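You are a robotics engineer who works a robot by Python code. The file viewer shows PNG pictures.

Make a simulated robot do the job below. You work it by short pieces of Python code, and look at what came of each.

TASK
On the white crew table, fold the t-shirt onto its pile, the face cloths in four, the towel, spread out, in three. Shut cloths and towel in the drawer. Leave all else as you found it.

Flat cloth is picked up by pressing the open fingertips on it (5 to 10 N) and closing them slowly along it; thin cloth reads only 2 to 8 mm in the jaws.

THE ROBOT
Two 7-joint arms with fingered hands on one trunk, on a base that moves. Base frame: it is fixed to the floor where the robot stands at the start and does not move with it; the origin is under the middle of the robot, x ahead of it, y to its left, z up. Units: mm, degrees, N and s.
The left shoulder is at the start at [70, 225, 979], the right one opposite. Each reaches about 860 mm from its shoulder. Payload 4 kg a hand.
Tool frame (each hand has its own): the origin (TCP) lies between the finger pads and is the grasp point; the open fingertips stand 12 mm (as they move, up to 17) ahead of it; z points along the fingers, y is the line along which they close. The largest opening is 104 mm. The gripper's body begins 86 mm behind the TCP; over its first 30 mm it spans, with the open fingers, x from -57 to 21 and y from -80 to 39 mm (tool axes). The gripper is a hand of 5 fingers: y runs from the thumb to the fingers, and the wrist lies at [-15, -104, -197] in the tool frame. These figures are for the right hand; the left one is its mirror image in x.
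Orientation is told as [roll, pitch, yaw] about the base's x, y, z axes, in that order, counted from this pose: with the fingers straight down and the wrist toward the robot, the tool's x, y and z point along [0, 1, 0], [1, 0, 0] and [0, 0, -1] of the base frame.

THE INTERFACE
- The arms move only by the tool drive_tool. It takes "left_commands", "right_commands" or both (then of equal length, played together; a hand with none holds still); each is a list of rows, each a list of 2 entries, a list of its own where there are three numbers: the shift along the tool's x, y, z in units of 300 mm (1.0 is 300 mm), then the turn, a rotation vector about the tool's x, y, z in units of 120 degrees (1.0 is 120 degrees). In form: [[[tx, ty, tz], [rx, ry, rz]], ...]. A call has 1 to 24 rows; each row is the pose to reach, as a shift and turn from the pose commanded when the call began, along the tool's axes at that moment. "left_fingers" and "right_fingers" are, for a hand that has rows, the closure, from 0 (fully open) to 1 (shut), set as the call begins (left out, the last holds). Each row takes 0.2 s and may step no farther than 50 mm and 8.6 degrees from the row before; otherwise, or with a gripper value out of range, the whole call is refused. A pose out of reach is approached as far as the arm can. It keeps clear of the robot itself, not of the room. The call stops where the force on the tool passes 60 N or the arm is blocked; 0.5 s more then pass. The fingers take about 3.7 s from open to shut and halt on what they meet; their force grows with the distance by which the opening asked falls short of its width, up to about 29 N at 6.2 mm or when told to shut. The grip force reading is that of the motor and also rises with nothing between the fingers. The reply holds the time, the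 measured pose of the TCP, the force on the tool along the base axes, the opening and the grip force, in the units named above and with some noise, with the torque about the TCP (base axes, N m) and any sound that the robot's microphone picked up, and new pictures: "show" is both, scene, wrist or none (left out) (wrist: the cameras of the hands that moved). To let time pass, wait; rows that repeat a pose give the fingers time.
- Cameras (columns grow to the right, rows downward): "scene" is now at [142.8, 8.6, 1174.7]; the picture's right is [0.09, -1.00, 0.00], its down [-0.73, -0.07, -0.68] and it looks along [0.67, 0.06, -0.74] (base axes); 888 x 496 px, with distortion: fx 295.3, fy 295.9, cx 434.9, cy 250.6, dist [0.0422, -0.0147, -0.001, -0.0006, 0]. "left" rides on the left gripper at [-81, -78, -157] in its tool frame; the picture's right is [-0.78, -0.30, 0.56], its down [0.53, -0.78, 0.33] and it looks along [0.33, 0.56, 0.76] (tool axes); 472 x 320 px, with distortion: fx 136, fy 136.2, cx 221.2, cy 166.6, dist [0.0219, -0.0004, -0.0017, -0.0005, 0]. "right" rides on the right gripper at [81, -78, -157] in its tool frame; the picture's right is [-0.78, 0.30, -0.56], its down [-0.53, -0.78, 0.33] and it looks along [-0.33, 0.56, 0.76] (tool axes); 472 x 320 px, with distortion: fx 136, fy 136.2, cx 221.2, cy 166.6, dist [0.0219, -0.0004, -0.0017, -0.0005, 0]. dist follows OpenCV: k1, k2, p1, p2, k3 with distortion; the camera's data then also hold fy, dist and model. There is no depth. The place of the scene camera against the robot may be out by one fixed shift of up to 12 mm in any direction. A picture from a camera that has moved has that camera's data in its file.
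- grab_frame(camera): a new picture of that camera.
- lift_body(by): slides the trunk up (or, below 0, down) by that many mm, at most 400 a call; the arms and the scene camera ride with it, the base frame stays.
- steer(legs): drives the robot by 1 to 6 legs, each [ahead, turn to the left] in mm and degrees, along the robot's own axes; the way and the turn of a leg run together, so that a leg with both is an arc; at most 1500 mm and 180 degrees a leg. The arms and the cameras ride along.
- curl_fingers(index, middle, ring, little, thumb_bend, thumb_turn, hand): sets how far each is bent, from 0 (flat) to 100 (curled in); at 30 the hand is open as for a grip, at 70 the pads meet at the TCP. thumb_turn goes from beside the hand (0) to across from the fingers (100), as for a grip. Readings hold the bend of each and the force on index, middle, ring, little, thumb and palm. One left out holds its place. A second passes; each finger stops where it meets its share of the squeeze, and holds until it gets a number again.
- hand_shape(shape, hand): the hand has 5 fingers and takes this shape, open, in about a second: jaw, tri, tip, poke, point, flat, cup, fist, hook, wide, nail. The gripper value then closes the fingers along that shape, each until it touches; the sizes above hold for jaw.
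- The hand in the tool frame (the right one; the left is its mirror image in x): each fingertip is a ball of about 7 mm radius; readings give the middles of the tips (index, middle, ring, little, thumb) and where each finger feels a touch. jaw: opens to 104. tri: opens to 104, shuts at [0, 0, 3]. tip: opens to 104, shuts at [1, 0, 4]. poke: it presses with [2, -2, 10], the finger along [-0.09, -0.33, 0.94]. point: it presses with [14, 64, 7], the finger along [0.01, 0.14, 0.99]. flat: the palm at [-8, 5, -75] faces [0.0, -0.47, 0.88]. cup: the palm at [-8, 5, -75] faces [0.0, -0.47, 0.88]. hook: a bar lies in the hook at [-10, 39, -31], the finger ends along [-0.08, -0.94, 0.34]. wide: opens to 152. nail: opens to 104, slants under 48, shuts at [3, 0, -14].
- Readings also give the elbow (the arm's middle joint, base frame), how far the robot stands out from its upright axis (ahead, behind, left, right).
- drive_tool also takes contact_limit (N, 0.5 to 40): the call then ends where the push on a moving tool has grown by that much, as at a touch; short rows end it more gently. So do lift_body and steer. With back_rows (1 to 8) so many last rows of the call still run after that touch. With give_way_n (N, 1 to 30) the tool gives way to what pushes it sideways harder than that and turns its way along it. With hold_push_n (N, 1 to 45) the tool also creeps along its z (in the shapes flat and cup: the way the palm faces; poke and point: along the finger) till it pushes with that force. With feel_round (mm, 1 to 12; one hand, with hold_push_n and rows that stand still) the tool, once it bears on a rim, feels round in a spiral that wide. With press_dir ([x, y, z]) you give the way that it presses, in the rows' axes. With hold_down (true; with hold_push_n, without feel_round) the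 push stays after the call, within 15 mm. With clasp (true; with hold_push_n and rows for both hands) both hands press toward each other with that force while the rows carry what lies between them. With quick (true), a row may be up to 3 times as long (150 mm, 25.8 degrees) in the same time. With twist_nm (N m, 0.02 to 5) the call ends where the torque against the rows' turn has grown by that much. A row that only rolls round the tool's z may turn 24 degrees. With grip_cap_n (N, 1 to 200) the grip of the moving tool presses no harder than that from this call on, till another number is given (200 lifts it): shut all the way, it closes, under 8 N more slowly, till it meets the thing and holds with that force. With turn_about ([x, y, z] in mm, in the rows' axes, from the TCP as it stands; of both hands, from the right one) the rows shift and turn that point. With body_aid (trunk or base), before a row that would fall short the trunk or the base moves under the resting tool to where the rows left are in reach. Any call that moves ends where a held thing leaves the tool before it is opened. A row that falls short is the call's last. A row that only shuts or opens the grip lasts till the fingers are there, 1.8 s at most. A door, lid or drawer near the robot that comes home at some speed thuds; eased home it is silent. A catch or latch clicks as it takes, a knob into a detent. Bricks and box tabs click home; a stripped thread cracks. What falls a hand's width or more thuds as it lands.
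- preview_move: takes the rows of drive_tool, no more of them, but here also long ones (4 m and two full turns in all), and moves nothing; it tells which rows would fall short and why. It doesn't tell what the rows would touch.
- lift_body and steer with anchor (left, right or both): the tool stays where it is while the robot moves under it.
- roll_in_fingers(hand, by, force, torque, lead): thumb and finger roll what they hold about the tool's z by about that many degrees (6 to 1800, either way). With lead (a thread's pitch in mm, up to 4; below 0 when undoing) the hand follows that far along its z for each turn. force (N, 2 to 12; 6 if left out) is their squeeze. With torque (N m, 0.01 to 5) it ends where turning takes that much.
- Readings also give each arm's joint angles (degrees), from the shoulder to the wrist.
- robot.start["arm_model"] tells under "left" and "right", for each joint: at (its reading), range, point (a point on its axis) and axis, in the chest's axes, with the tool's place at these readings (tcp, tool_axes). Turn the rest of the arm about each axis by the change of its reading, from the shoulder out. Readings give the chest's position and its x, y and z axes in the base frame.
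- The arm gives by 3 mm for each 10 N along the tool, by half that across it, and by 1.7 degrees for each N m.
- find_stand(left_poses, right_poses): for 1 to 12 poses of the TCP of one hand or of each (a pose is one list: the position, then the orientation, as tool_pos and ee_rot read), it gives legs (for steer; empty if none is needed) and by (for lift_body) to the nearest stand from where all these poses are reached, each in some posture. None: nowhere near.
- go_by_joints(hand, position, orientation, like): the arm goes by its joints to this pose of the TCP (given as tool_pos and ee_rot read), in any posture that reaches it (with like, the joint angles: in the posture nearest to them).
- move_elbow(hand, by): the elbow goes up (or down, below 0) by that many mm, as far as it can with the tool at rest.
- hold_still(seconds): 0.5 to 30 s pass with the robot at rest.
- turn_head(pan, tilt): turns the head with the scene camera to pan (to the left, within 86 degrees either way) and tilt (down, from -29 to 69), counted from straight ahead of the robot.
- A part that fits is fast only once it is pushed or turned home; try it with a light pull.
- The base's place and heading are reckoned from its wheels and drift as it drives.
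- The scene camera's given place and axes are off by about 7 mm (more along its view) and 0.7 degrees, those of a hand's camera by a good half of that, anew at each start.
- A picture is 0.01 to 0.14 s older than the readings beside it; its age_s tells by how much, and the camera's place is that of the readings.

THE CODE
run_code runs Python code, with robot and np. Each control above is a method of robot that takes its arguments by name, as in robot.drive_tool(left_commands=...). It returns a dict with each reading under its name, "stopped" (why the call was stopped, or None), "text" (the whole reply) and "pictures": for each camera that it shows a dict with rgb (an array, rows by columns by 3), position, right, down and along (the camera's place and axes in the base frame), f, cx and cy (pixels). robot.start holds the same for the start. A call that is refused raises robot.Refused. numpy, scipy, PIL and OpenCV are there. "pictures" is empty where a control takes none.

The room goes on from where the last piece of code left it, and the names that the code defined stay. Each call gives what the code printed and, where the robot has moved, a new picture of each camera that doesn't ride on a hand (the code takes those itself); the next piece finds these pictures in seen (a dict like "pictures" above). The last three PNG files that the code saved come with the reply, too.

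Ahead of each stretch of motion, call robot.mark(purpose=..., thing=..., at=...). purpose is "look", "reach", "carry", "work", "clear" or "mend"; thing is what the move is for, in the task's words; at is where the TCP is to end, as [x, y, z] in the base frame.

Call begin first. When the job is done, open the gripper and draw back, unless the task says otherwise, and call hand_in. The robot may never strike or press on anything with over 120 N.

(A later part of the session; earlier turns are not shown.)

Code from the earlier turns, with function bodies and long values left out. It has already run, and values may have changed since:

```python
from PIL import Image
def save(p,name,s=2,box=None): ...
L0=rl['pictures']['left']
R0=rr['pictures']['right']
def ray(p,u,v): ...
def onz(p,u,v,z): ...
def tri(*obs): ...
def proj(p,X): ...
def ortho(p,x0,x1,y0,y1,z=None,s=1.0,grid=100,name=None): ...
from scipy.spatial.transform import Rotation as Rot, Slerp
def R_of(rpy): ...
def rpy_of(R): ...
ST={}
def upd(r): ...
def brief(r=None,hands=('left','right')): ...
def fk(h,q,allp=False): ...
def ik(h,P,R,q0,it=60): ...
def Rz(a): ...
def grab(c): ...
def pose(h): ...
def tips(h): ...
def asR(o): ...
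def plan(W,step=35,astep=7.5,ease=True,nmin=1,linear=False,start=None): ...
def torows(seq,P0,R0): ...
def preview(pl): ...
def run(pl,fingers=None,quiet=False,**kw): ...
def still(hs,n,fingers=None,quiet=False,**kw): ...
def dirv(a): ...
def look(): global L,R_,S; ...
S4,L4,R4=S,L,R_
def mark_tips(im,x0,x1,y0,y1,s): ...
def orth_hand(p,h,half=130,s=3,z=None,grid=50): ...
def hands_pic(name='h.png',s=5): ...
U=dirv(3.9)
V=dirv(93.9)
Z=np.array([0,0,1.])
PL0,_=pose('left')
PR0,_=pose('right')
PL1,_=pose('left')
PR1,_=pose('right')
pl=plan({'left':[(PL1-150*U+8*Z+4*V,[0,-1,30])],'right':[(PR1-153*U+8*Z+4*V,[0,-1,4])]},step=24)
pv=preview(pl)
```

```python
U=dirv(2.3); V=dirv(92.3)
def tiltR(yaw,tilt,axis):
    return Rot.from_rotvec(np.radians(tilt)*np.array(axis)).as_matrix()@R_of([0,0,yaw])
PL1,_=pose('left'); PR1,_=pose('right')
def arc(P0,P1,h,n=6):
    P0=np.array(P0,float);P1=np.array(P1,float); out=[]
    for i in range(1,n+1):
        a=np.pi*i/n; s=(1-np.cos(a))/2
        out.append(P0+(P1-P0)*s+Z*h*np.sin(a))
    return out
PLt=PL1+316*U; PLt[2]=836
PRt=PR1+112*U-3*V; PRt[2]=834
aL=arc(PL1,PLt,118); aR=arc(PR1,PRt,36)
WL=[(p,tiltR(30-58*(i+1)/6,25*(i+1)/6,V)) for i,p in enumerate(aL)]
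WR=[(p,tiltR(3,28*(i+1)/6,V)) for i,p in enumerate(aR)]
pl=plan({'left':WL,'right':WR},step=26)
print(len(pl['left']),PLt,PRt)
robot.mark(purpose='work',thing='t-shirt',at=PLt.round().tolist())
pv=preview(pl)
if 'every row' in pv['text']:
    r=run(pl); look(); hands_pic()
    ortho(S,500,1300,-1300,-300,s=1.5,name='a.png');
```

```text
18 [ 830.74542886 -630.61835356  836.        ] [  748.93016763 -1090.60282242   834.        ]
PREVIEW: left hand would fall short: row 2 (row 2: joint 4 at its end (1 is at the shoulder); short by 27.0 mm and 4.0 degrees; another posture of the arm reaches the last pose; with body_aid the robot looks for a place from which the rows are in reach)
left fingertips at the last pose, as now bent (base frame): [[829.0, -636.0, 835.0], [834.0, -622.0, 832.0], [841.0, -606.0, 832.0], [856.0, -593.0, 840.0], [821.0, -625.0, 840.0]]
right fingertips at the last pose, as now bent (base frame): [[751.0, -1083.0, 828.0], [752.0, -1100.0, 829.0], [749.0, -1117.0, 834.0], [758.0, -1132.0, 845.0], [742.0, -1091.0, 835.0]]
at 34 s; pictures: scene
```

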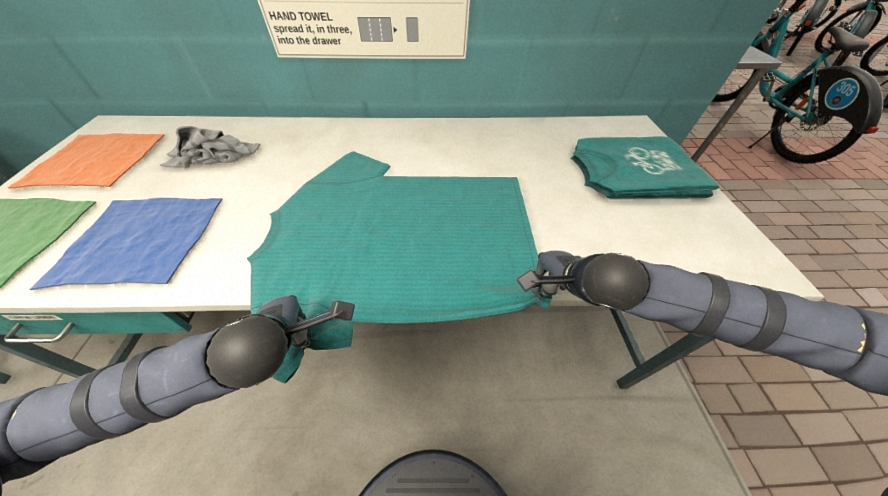

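```python
sL=[(0.13,48),(0.30,92),(0.52,112),(0.74,95),(0.91,52),(1,0)]
aL=[PL1+(PLt-PL1)*s+Z*h for s,h in sL]
WL=[(p,tiltR(30-58*(i+1)/6,[7,12,16,20,23,25][i],V)) for i,p in enumerate(aL)]
pl=plan({'left':WL,'right':WR},step=26)
pv=preview(pl)
if 'every row' in pv['text']:
    r=run(pl); look(); hands_pic()
    ortho(S,500,1300,-1300,-300,s=1.5,name='a.png');
```

```text
PREVIEW: every row is in reach
left fingertips at the last pose, as now bent (base frame): [[829.0, -636.0, 835.0], [834.0, -622.0, 832.0], [841.0, -606.0, 832.0], [856.0, -593.0, 840.0], [821.0, -625.0, 840.0]]
right fingertips at the last pose, as now bent (base frame): [[751.0, -1083.0, 828.0], [752.0, -1100.0, 829.0], [749.0, -1117.0, 834.0], [758.0, -1132.0, 845.0], [742.0, -1091.0, 835.0]]
   left joints allow a turn about the tool's z of : [0.0, -80.0]
   right joints allow a turn about the tool's z of : [100.0, -20.0]
left pos [830.5, -630.6, 838.6] rot [-13.1, 20.9, -30.4] F [-0.9, 0.0, 0.3] w 0.0 gf 29.1 ff [0.1, 0.1, 0.1, 0.0, 0.1, 0.0] elb [529.0, -597.0, 1095.0]
right pos [748.6, -1089.8, 834.4] rot [0.6, 27.9, 3.2] F [0.1, 1.1, -1.9] w 0.0 gf 29.0 ff [0.0, 0.1, 0.0, 0.0, 0.0, 0.0] elb [503.0, -1295.0, 1081.0]
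t 38.2 base [161.6, -898.7, 2.7] chest [158.5, -899.0, 1177.4]
at 39 s; pictures: scene, h.png, a.png
```

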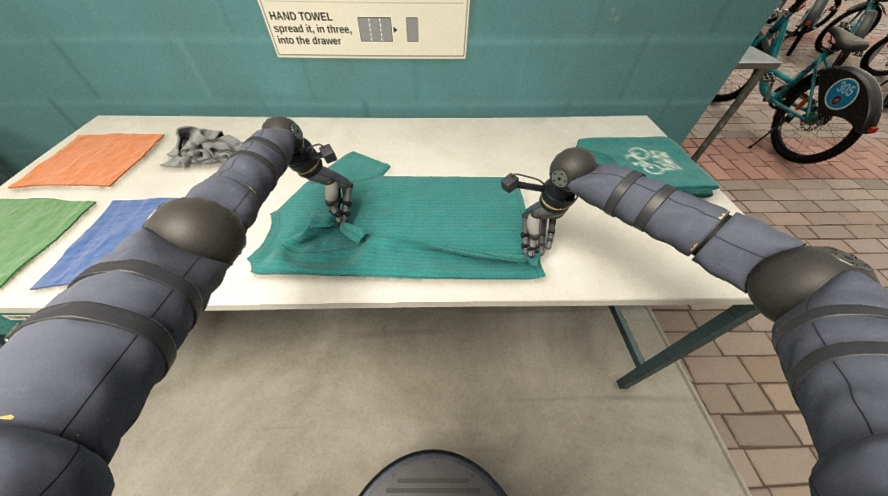

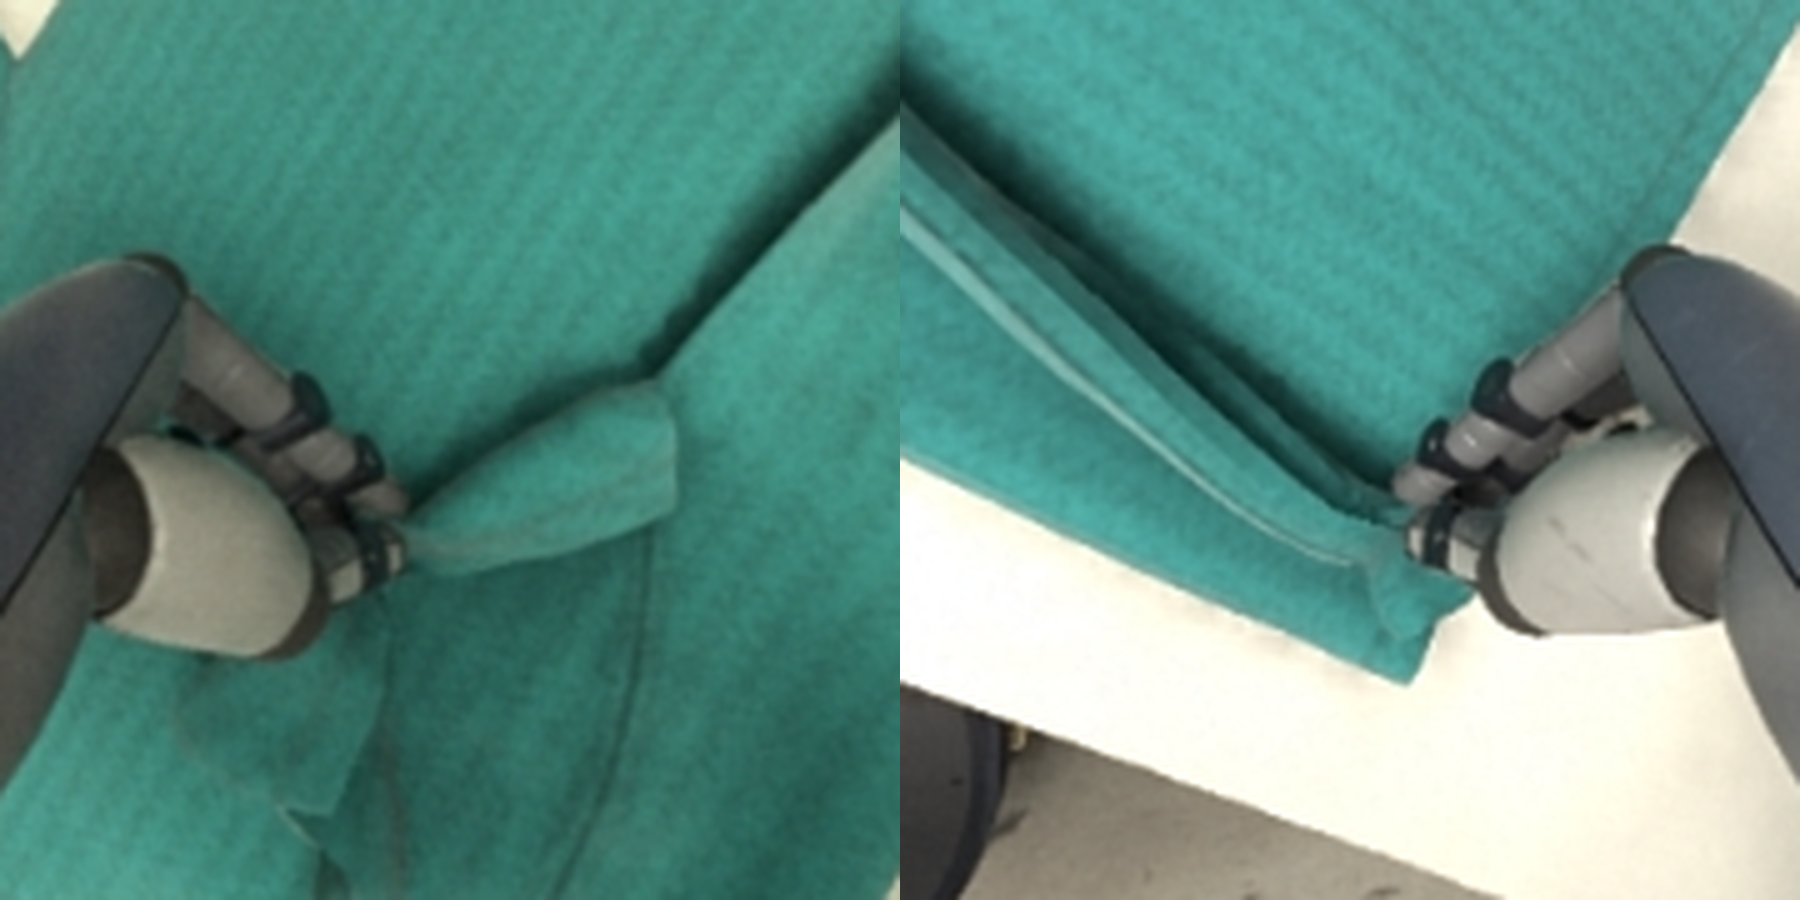

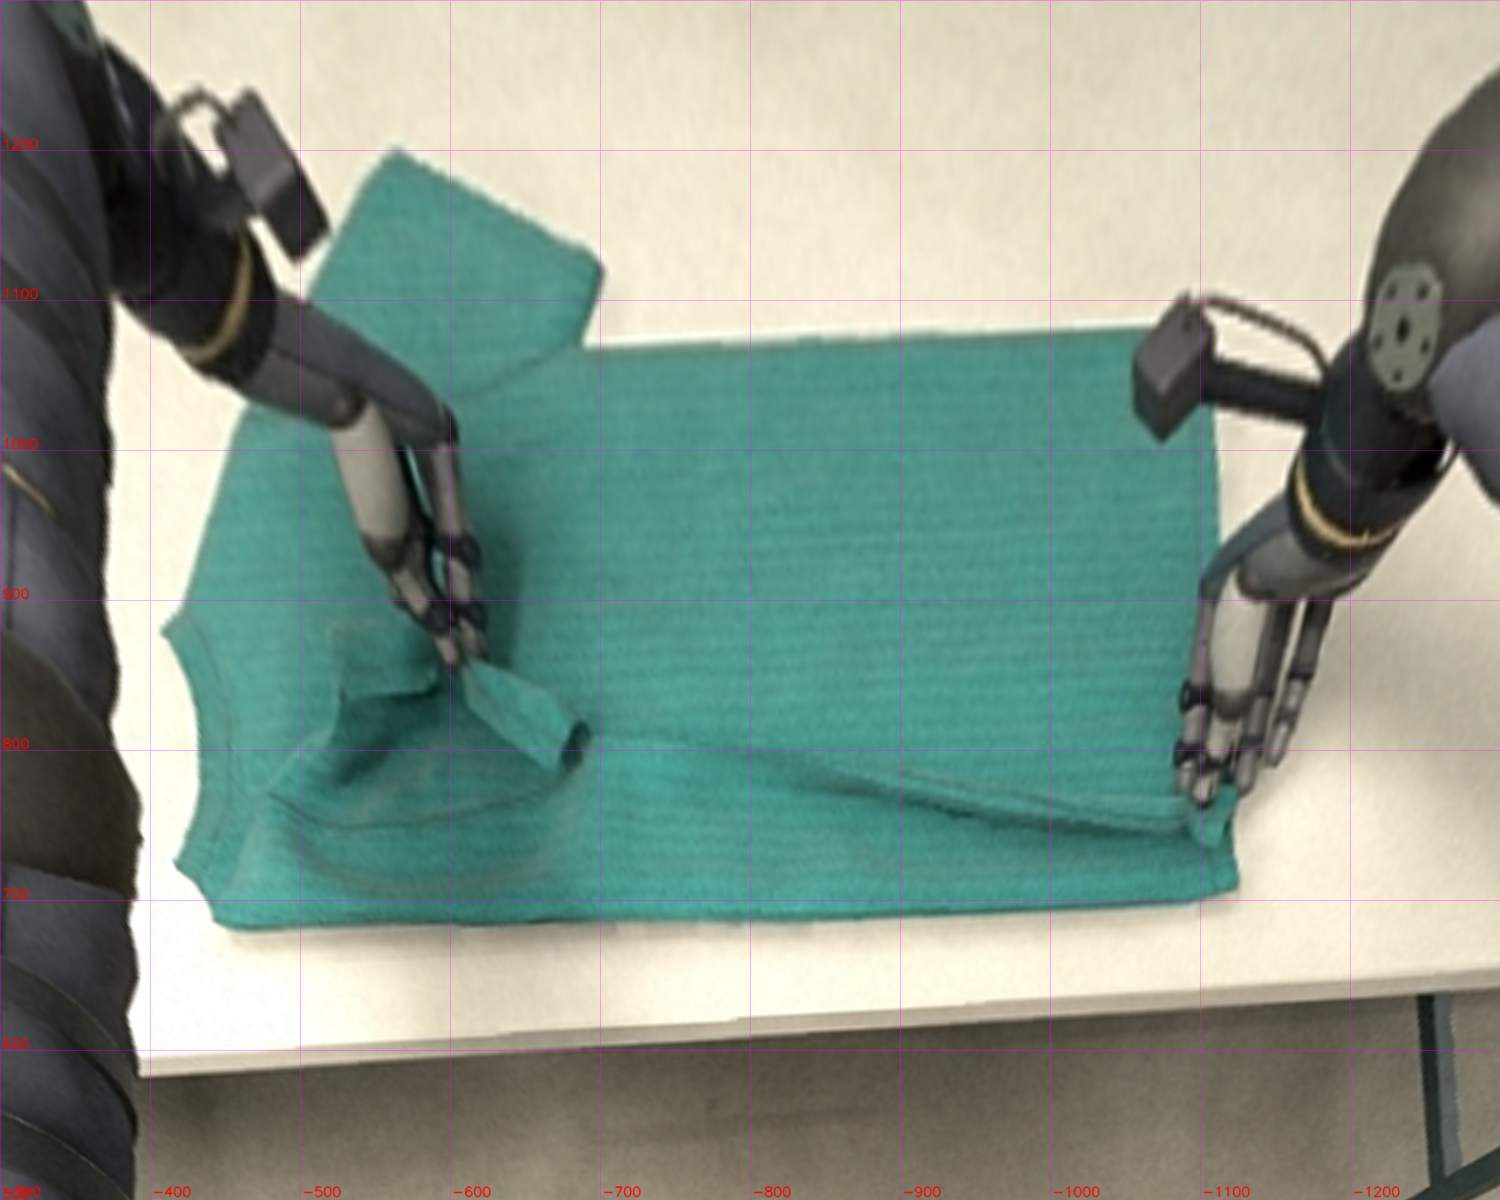

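```python
robot.mark(purpose='clear',thing='t-shirt',at=[852,-643,838])
PL1,RL1=pose('left'); PR1,RR1=pose('right')
dL=dirv(-25)
pl=plan({'left':[(PL1+22*dL-2*Z,RL1)],'right':[(PR1+24*U,RR1)]},step=4,ease=False,nmin=8)
r=run(pl,fingers={'left':.55,'right':.55}); look(); hands_pic()
ortho(S,500,1300,-1300,-300,s=1.5,name='a.png');
```

```text
left hand out of reach, approached as far as the arm can : row 2 (row 2: joint 4 at its end (1 is at the shoulder); short by 4.0 mm and 0.0 degrees)
   left joints allow a turn about the tool's z of : [0.0, 0.0]
   right joints allow a turn about the tool's z of : [90.0, -20.0]
left pos [832.3, -630.8, 838.0] rot [-13.1, 21.0, -30.3] F [-1.5, 1.1, 0.9] w 45.8 gf 0.0 ff [0.0, 0.0, 0.1, 0.0, 0.0, 0.0] elb [540.0, -625.0, 1122.0]
right pos [755.5, -1089.9, 834.2] rot [0.6, 27.8, 3.3] F [0.6, 1.3, -1.6] w 46.5 gf 0.0 ff [0.0, 0.1, 0.1, 0.0, 0.0, 0.0] elb [506.0, -1291.0, 1081.0]
t 39.9 base [161.6, -898.7, 2.7] chest [158.8, -899.1, 1176.7]
at 40 s; pictures: scene, h.png, a.png
```

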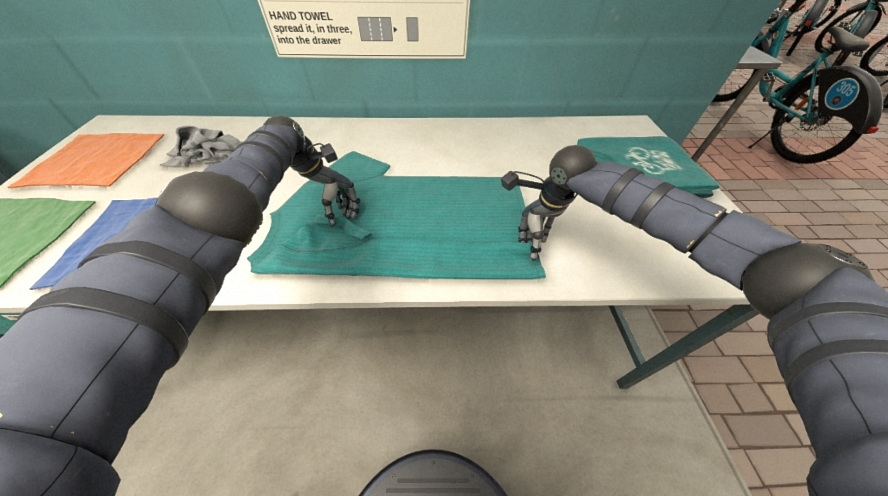

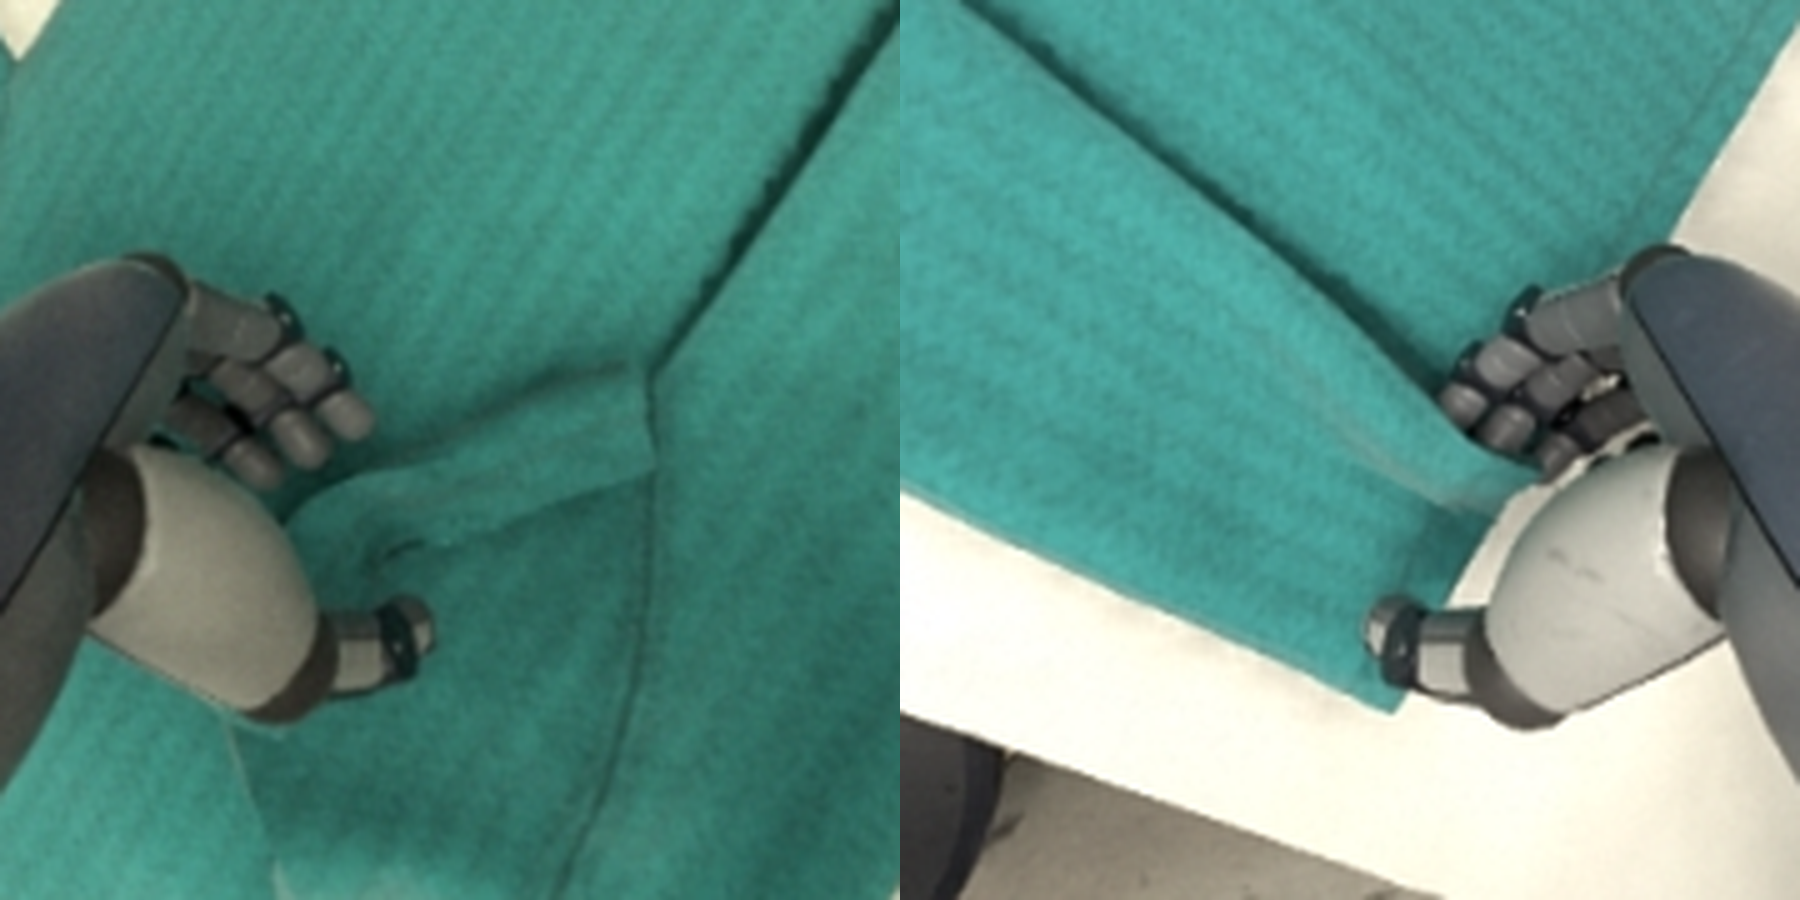

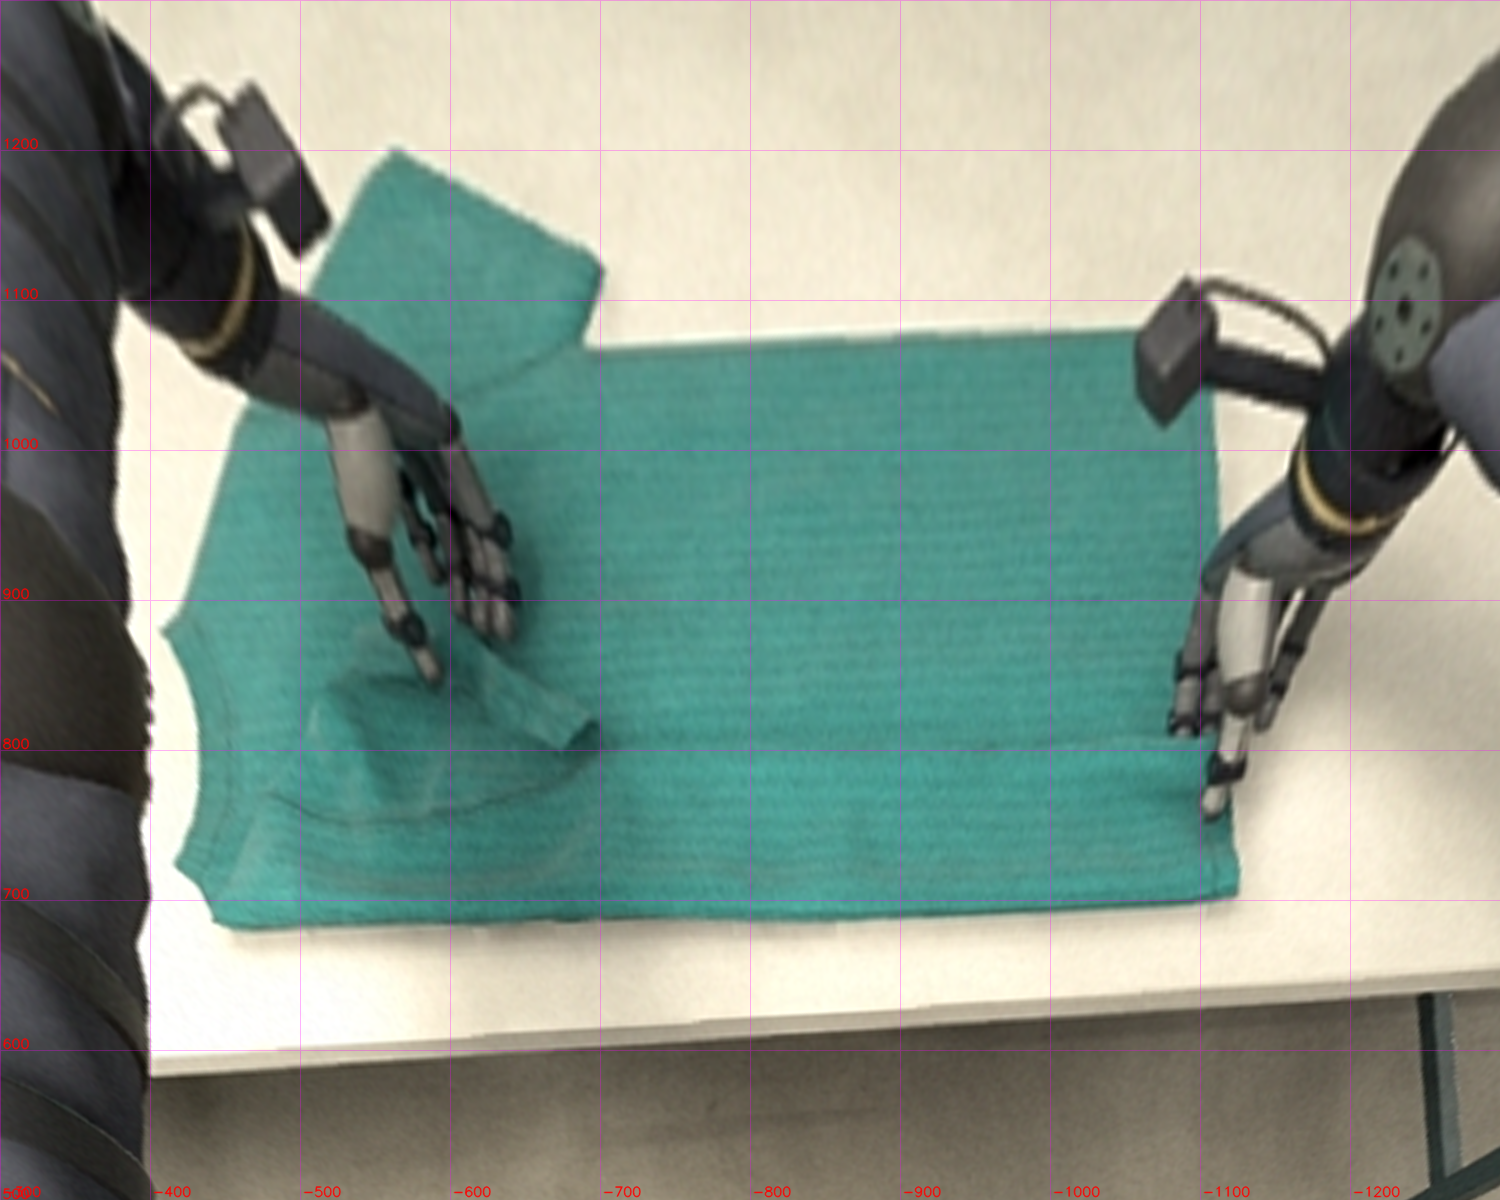

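```python
th=np.array(ST['left_fingertips'][4]); T0=tips('left')[4]; print(T0)
def at_tip(T,R,tip): return (np.array(T)-R@tip,R)
dL=dirv(-28); ax=dirv(62)
R1=tiltR(-28,0,ax); R2=tiltR(-28,-14,ax); R3_=tiltR(-20,-14,ax)
T1=T0.copy(); T1[2]=822; T1-=4*dL
T2=T1+35*dL; T2[2]=819
T3=T1+80*dL; T3[2]=820
T4=T1+95*dL; T4[2]=870
PR1,RR1=pose('right')
WL=[at_tip(T1,R1,th),at_tip(T2,R2,th),at_tip(T3,R2,th),at_tip(T4,R3_,th)]
WR=[(PR1+22*U+4*Z,tiltR(3,20,V)),(PR1+45*U+25*Z,tiltR(3,10,V)),(PR1+70*U+45*Z,tiltR(3,3,V)),(PR1+90*U+55*Z,tiltR(3,0,V))]
pl=plan({'left':WL,'right':WR},step=18)
robot.mark(purpose='work',thing='t-shirt',at=WL[-1][0].round().tolist())
pv=preview(pl)
if 'every row' in pv['text']:
    r=run(pl); look(); save(L,'l.png',3)
    ortho(S,500,1300,-1300,-300,s=1.5,name='a.png');
```

```text
[ 805.4707925  -615.55294061  847.18807949]
PREVIEW: every row is in reach
left fingertips at the last pose, as now bent (base frame): [[942.0, -686.0, 884.0], [948.0, -670.0, 883.0], [953.0, -654.0, 886.0], [957.0, -639.0, 898.0], [887.0, -660.0, 870.0]]
right fingertips at the last pose, as now bent (base frame): [[875.0, -1079.0, 885.0], [876.0, -1096.0, 885.0], [877.0, -1112.0, 889.0], [880.0, -1127.0, 901.0], [813.0, -1088.0, 886.0]]
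   left joints allow a turn about the tool's z of : [30.0, -100.0]
   right joints allow a turn about the tool's z of : [100.0, -20.0]
left pos [914.8, -669.4, 880.8] rot [-1.9, -13.9, -19.9] F [0.6, -0.4, -2.1] w 46.9 gf 0.0 ff [0.1, 0.1, 0.0, 0.0, 0.0, 0.1] elb [478.0, -544.0, 1018.0]
right pos [845.2, -1086.1, 889.0] rot [-0.2, -0.1, 3.2] F [-1.4, 0.9, -1.8] w 48.3 gf 0.1 ff [0.1, 0.1, 0.0, 0.0, 0.1, 0.0] elb [501.0, -1304.0, 1091.0]
t 43.2 base [161.6, -898.7, 2.7] chest [158.8, -899.3, 1176.7]
at 43 s; pictures: scene, l.png, a.png
```

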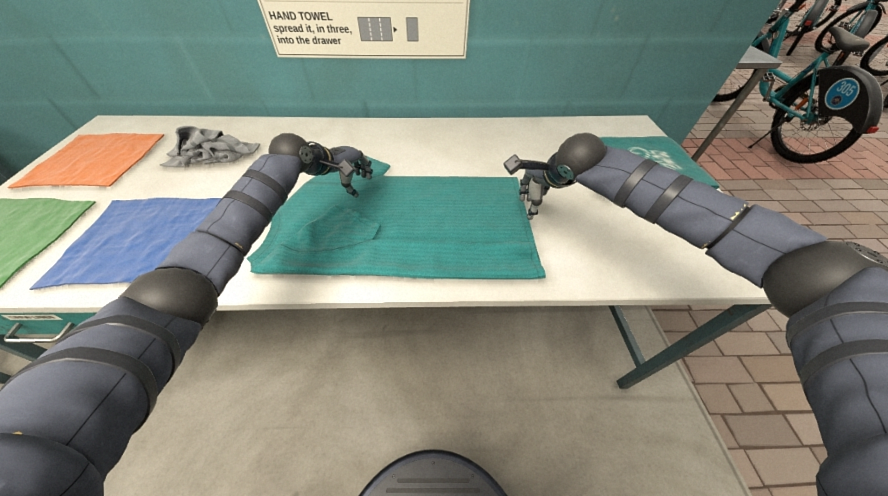

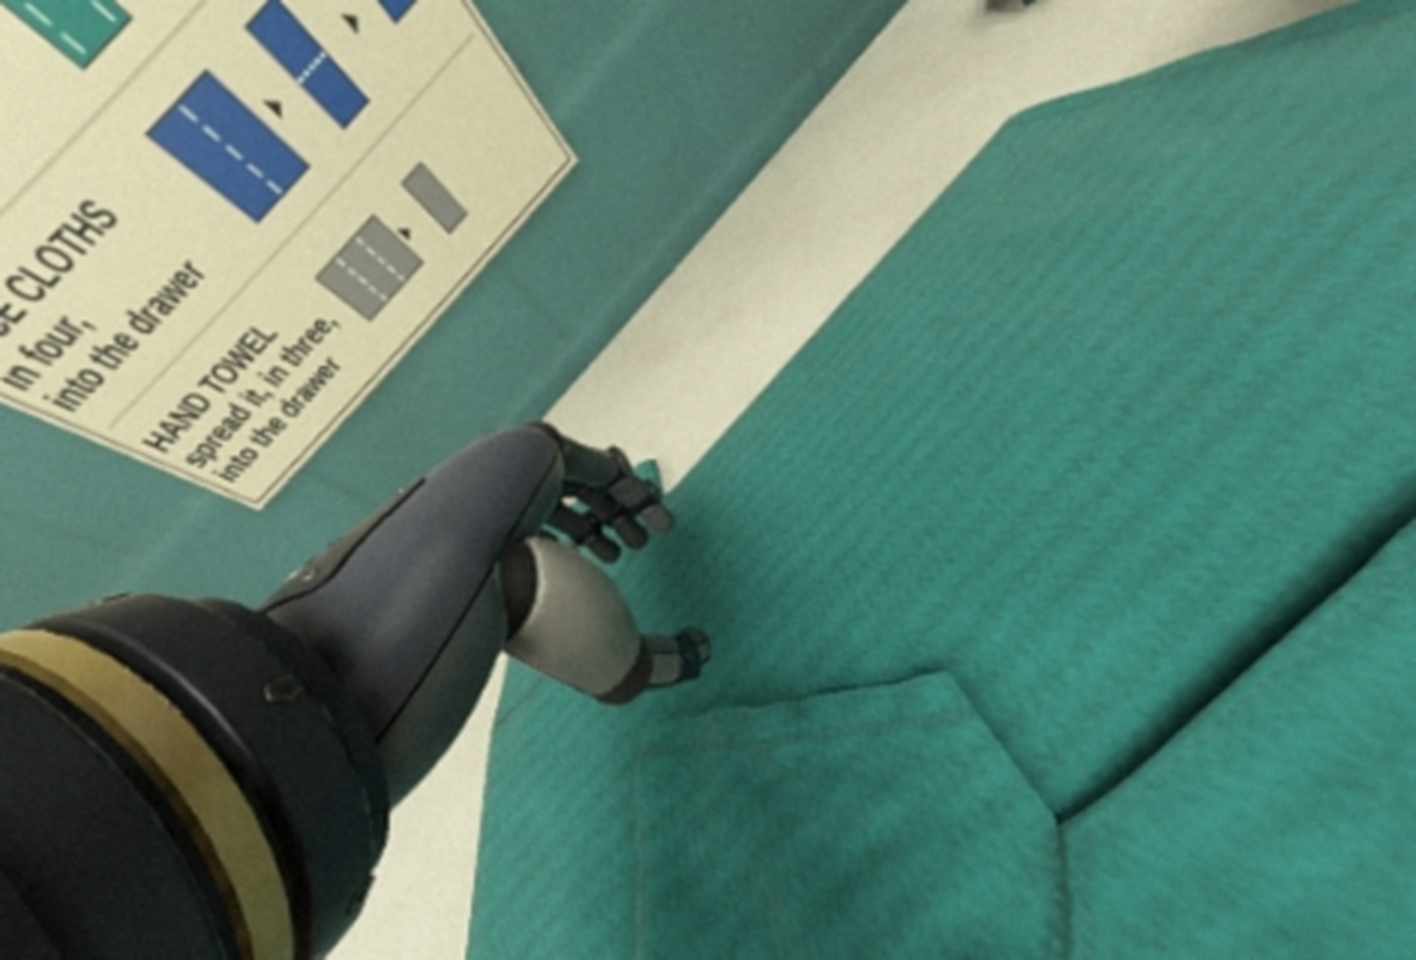

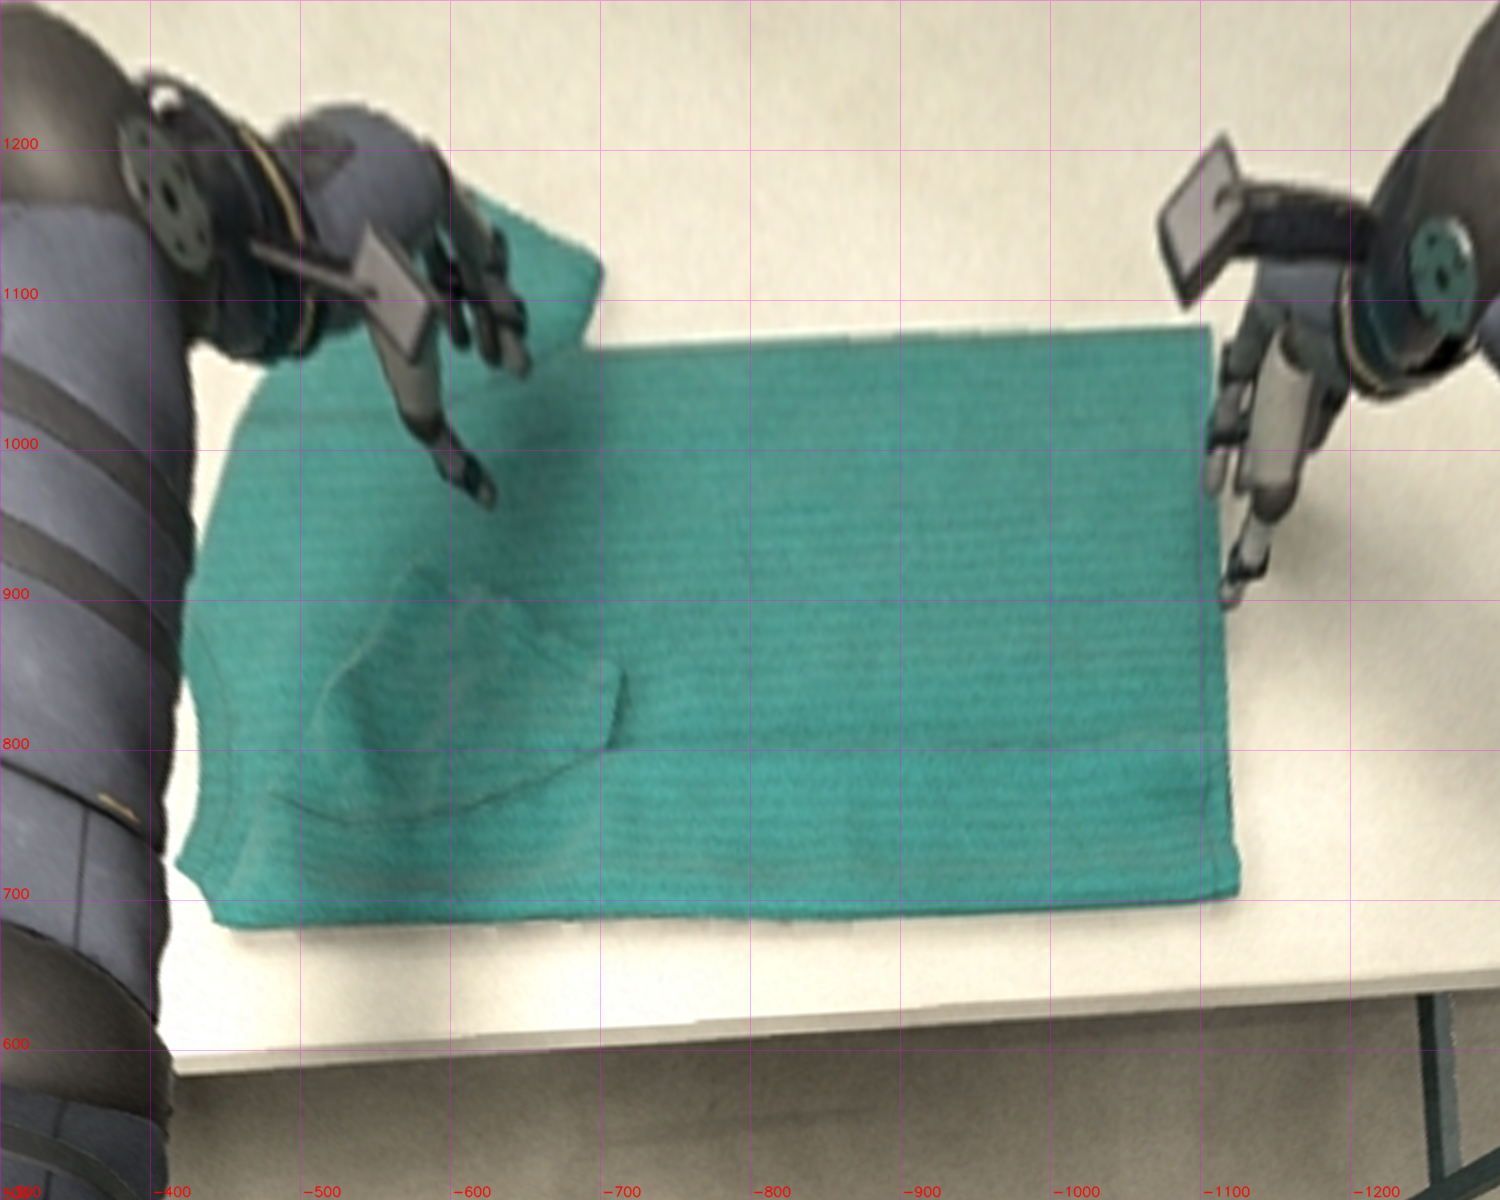

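```python
for nm,p,b in (('L0',L0,(0,0)),('R0',R0,(0,0)),('L4',L4,(160,-899)),('R4',R4,(160,-899))):
    print(nm,[(x,z,proj(p,[b[0]+x,b[1],z])[0].round().tolist()) for z in(300,500,790) for x in(50,150,250)])
save(L4,'l.png',2); save(R_,'r.png',2); save(R4,'b.png',2)
```

```text
L0 [(50, 300, [637.0, 451.0]), (150, 300, [534.0, 354.0]), (250, 300, [467.0, 291.0]), (50, 500, [1070.0, 759.0]), (150, 500, [764.0, 492.0]), (250, 500, [578.0, 340.0]), (50, 790, [-509.0, -385.0]), (150, 790, [432.0, 278.0]), (250, 790, [-58839952.0, -26246992.0])]
R0 [(50, 300, [-44.0, 362.0]), (150, 300, [10.0, 302.0]), (250, 300, [49.0, 259.0]), (50, 500, [-200.0, 489.0]), (150, 500, [-65.0, 353.0]), (250, 500, [11.0, 276.0]), (50, 790, [-38474.0, 33089.0]), (150, 790, [13325.0, -8859.0]), (250, 790, [-351.0, 439.0])]
L4 [(50, 300, [409.0, 489.0]), (150, 300, [401.0, 419.0]), (250, 300, [394.0, 362.0]), (50, 500, [506.0, 779.0]), (150, 500, [475.0, 597.0]), (250, 500, [452.0, 467.0]), (50, 790, [1015.0, 3395.0]), (150, 790, [32732.0, 92820.0]), (250, 790, [49156791883787.0, 95888158339816.0])]
R4 [(50, 300, [-384.0, 679.0]), (150, 300, [-184.0, 483.0]), (250, 300, [-70.0, 372.0]), (50, 500, [94858.0, -86070.0]), (150, 500, [-593.0, 827.0]), (250, 500, [-304.0, 548.0]), (50, 790, [561.0, -190.0]), (150, 790, [701.0, -285.0]), (250, 790, [1041.0, -503.0])]
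at 43 s; pictures: l.png, r.png, b.png
```

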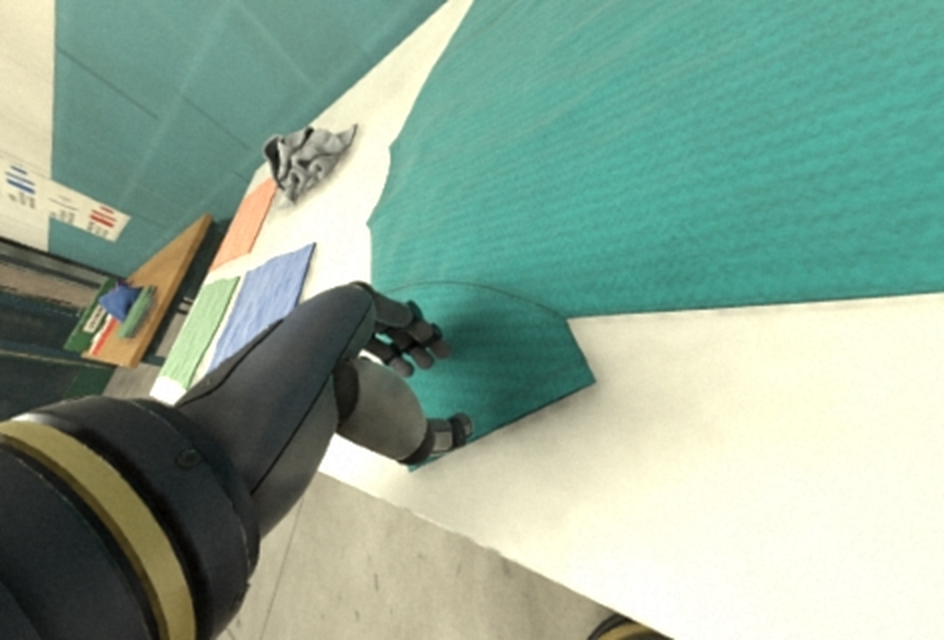

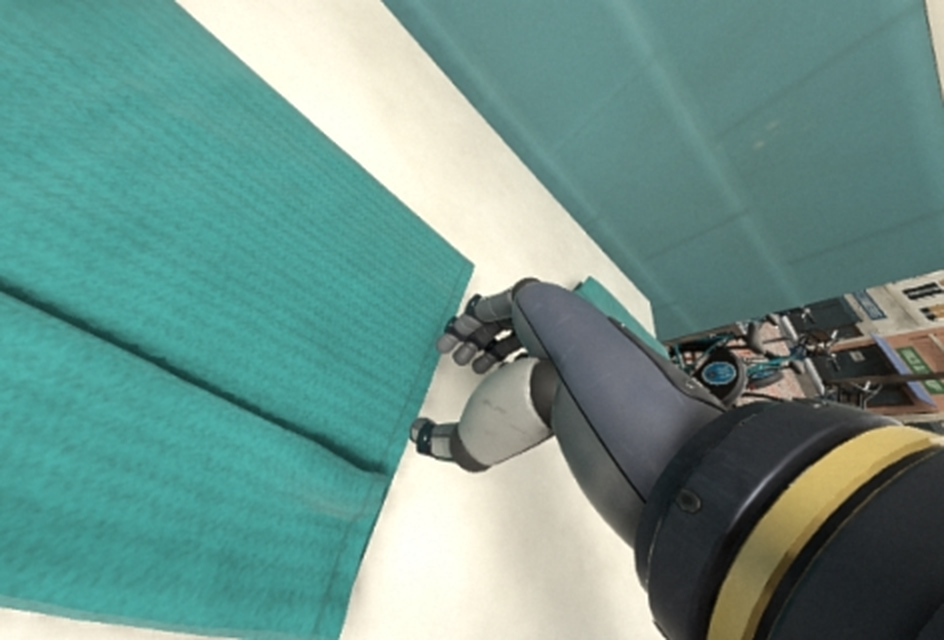

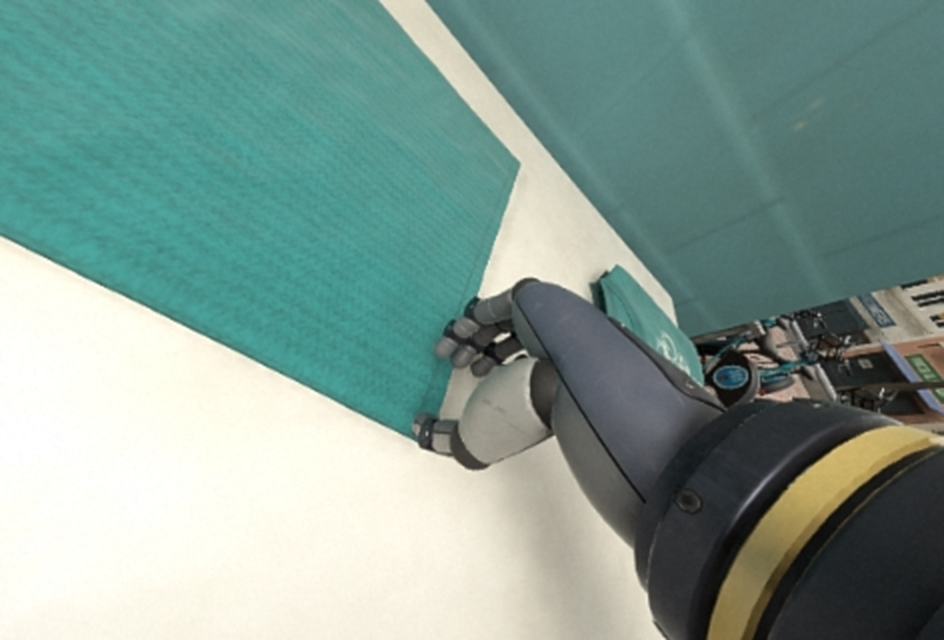

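```python
robot.mark(purpose='reach',thing='t-shirt',at=[1131,-617,845])
r=upd(robot.steer(legs=[[235,0]])); brief(r)
look(); S5=S
Image.fromarray(np.hstack([orth_hand(L,'left',150,2.5),orth_hand(R_,'right',150,2.5)])).save('b.png')
ortho(S,500,1300,-1300,-300,s=1.5,name='a.png');
```

```text
left pos [1153.6, -652.4, 880.5] rot [-1.9, -13.9, -19.7] F [0.0, -1.1, -1.6] w 46.9 gf 0.0 ff [0.0, 0.0, 0.0, 0.0, 0.0, 0.0] elb [717.0, -529.0, 1018.0]
right pos [1085.5, -1069.6, 889.7] rot [-0.2, -0.1, 3.4] F [-1.0, 1.2, -0.4] w 48.3 gf 0.0 ff [0.0, 0.0, 0.0, 0.1, 0.1, 0.1] elb [743.0, -1289.0, 1091.0]
t 45.6 base [401.3, -886.4, 3.2] chest [398.4, -885.4, 1176.8]
at 46 s; pictures: scene, b.png, a.png
```

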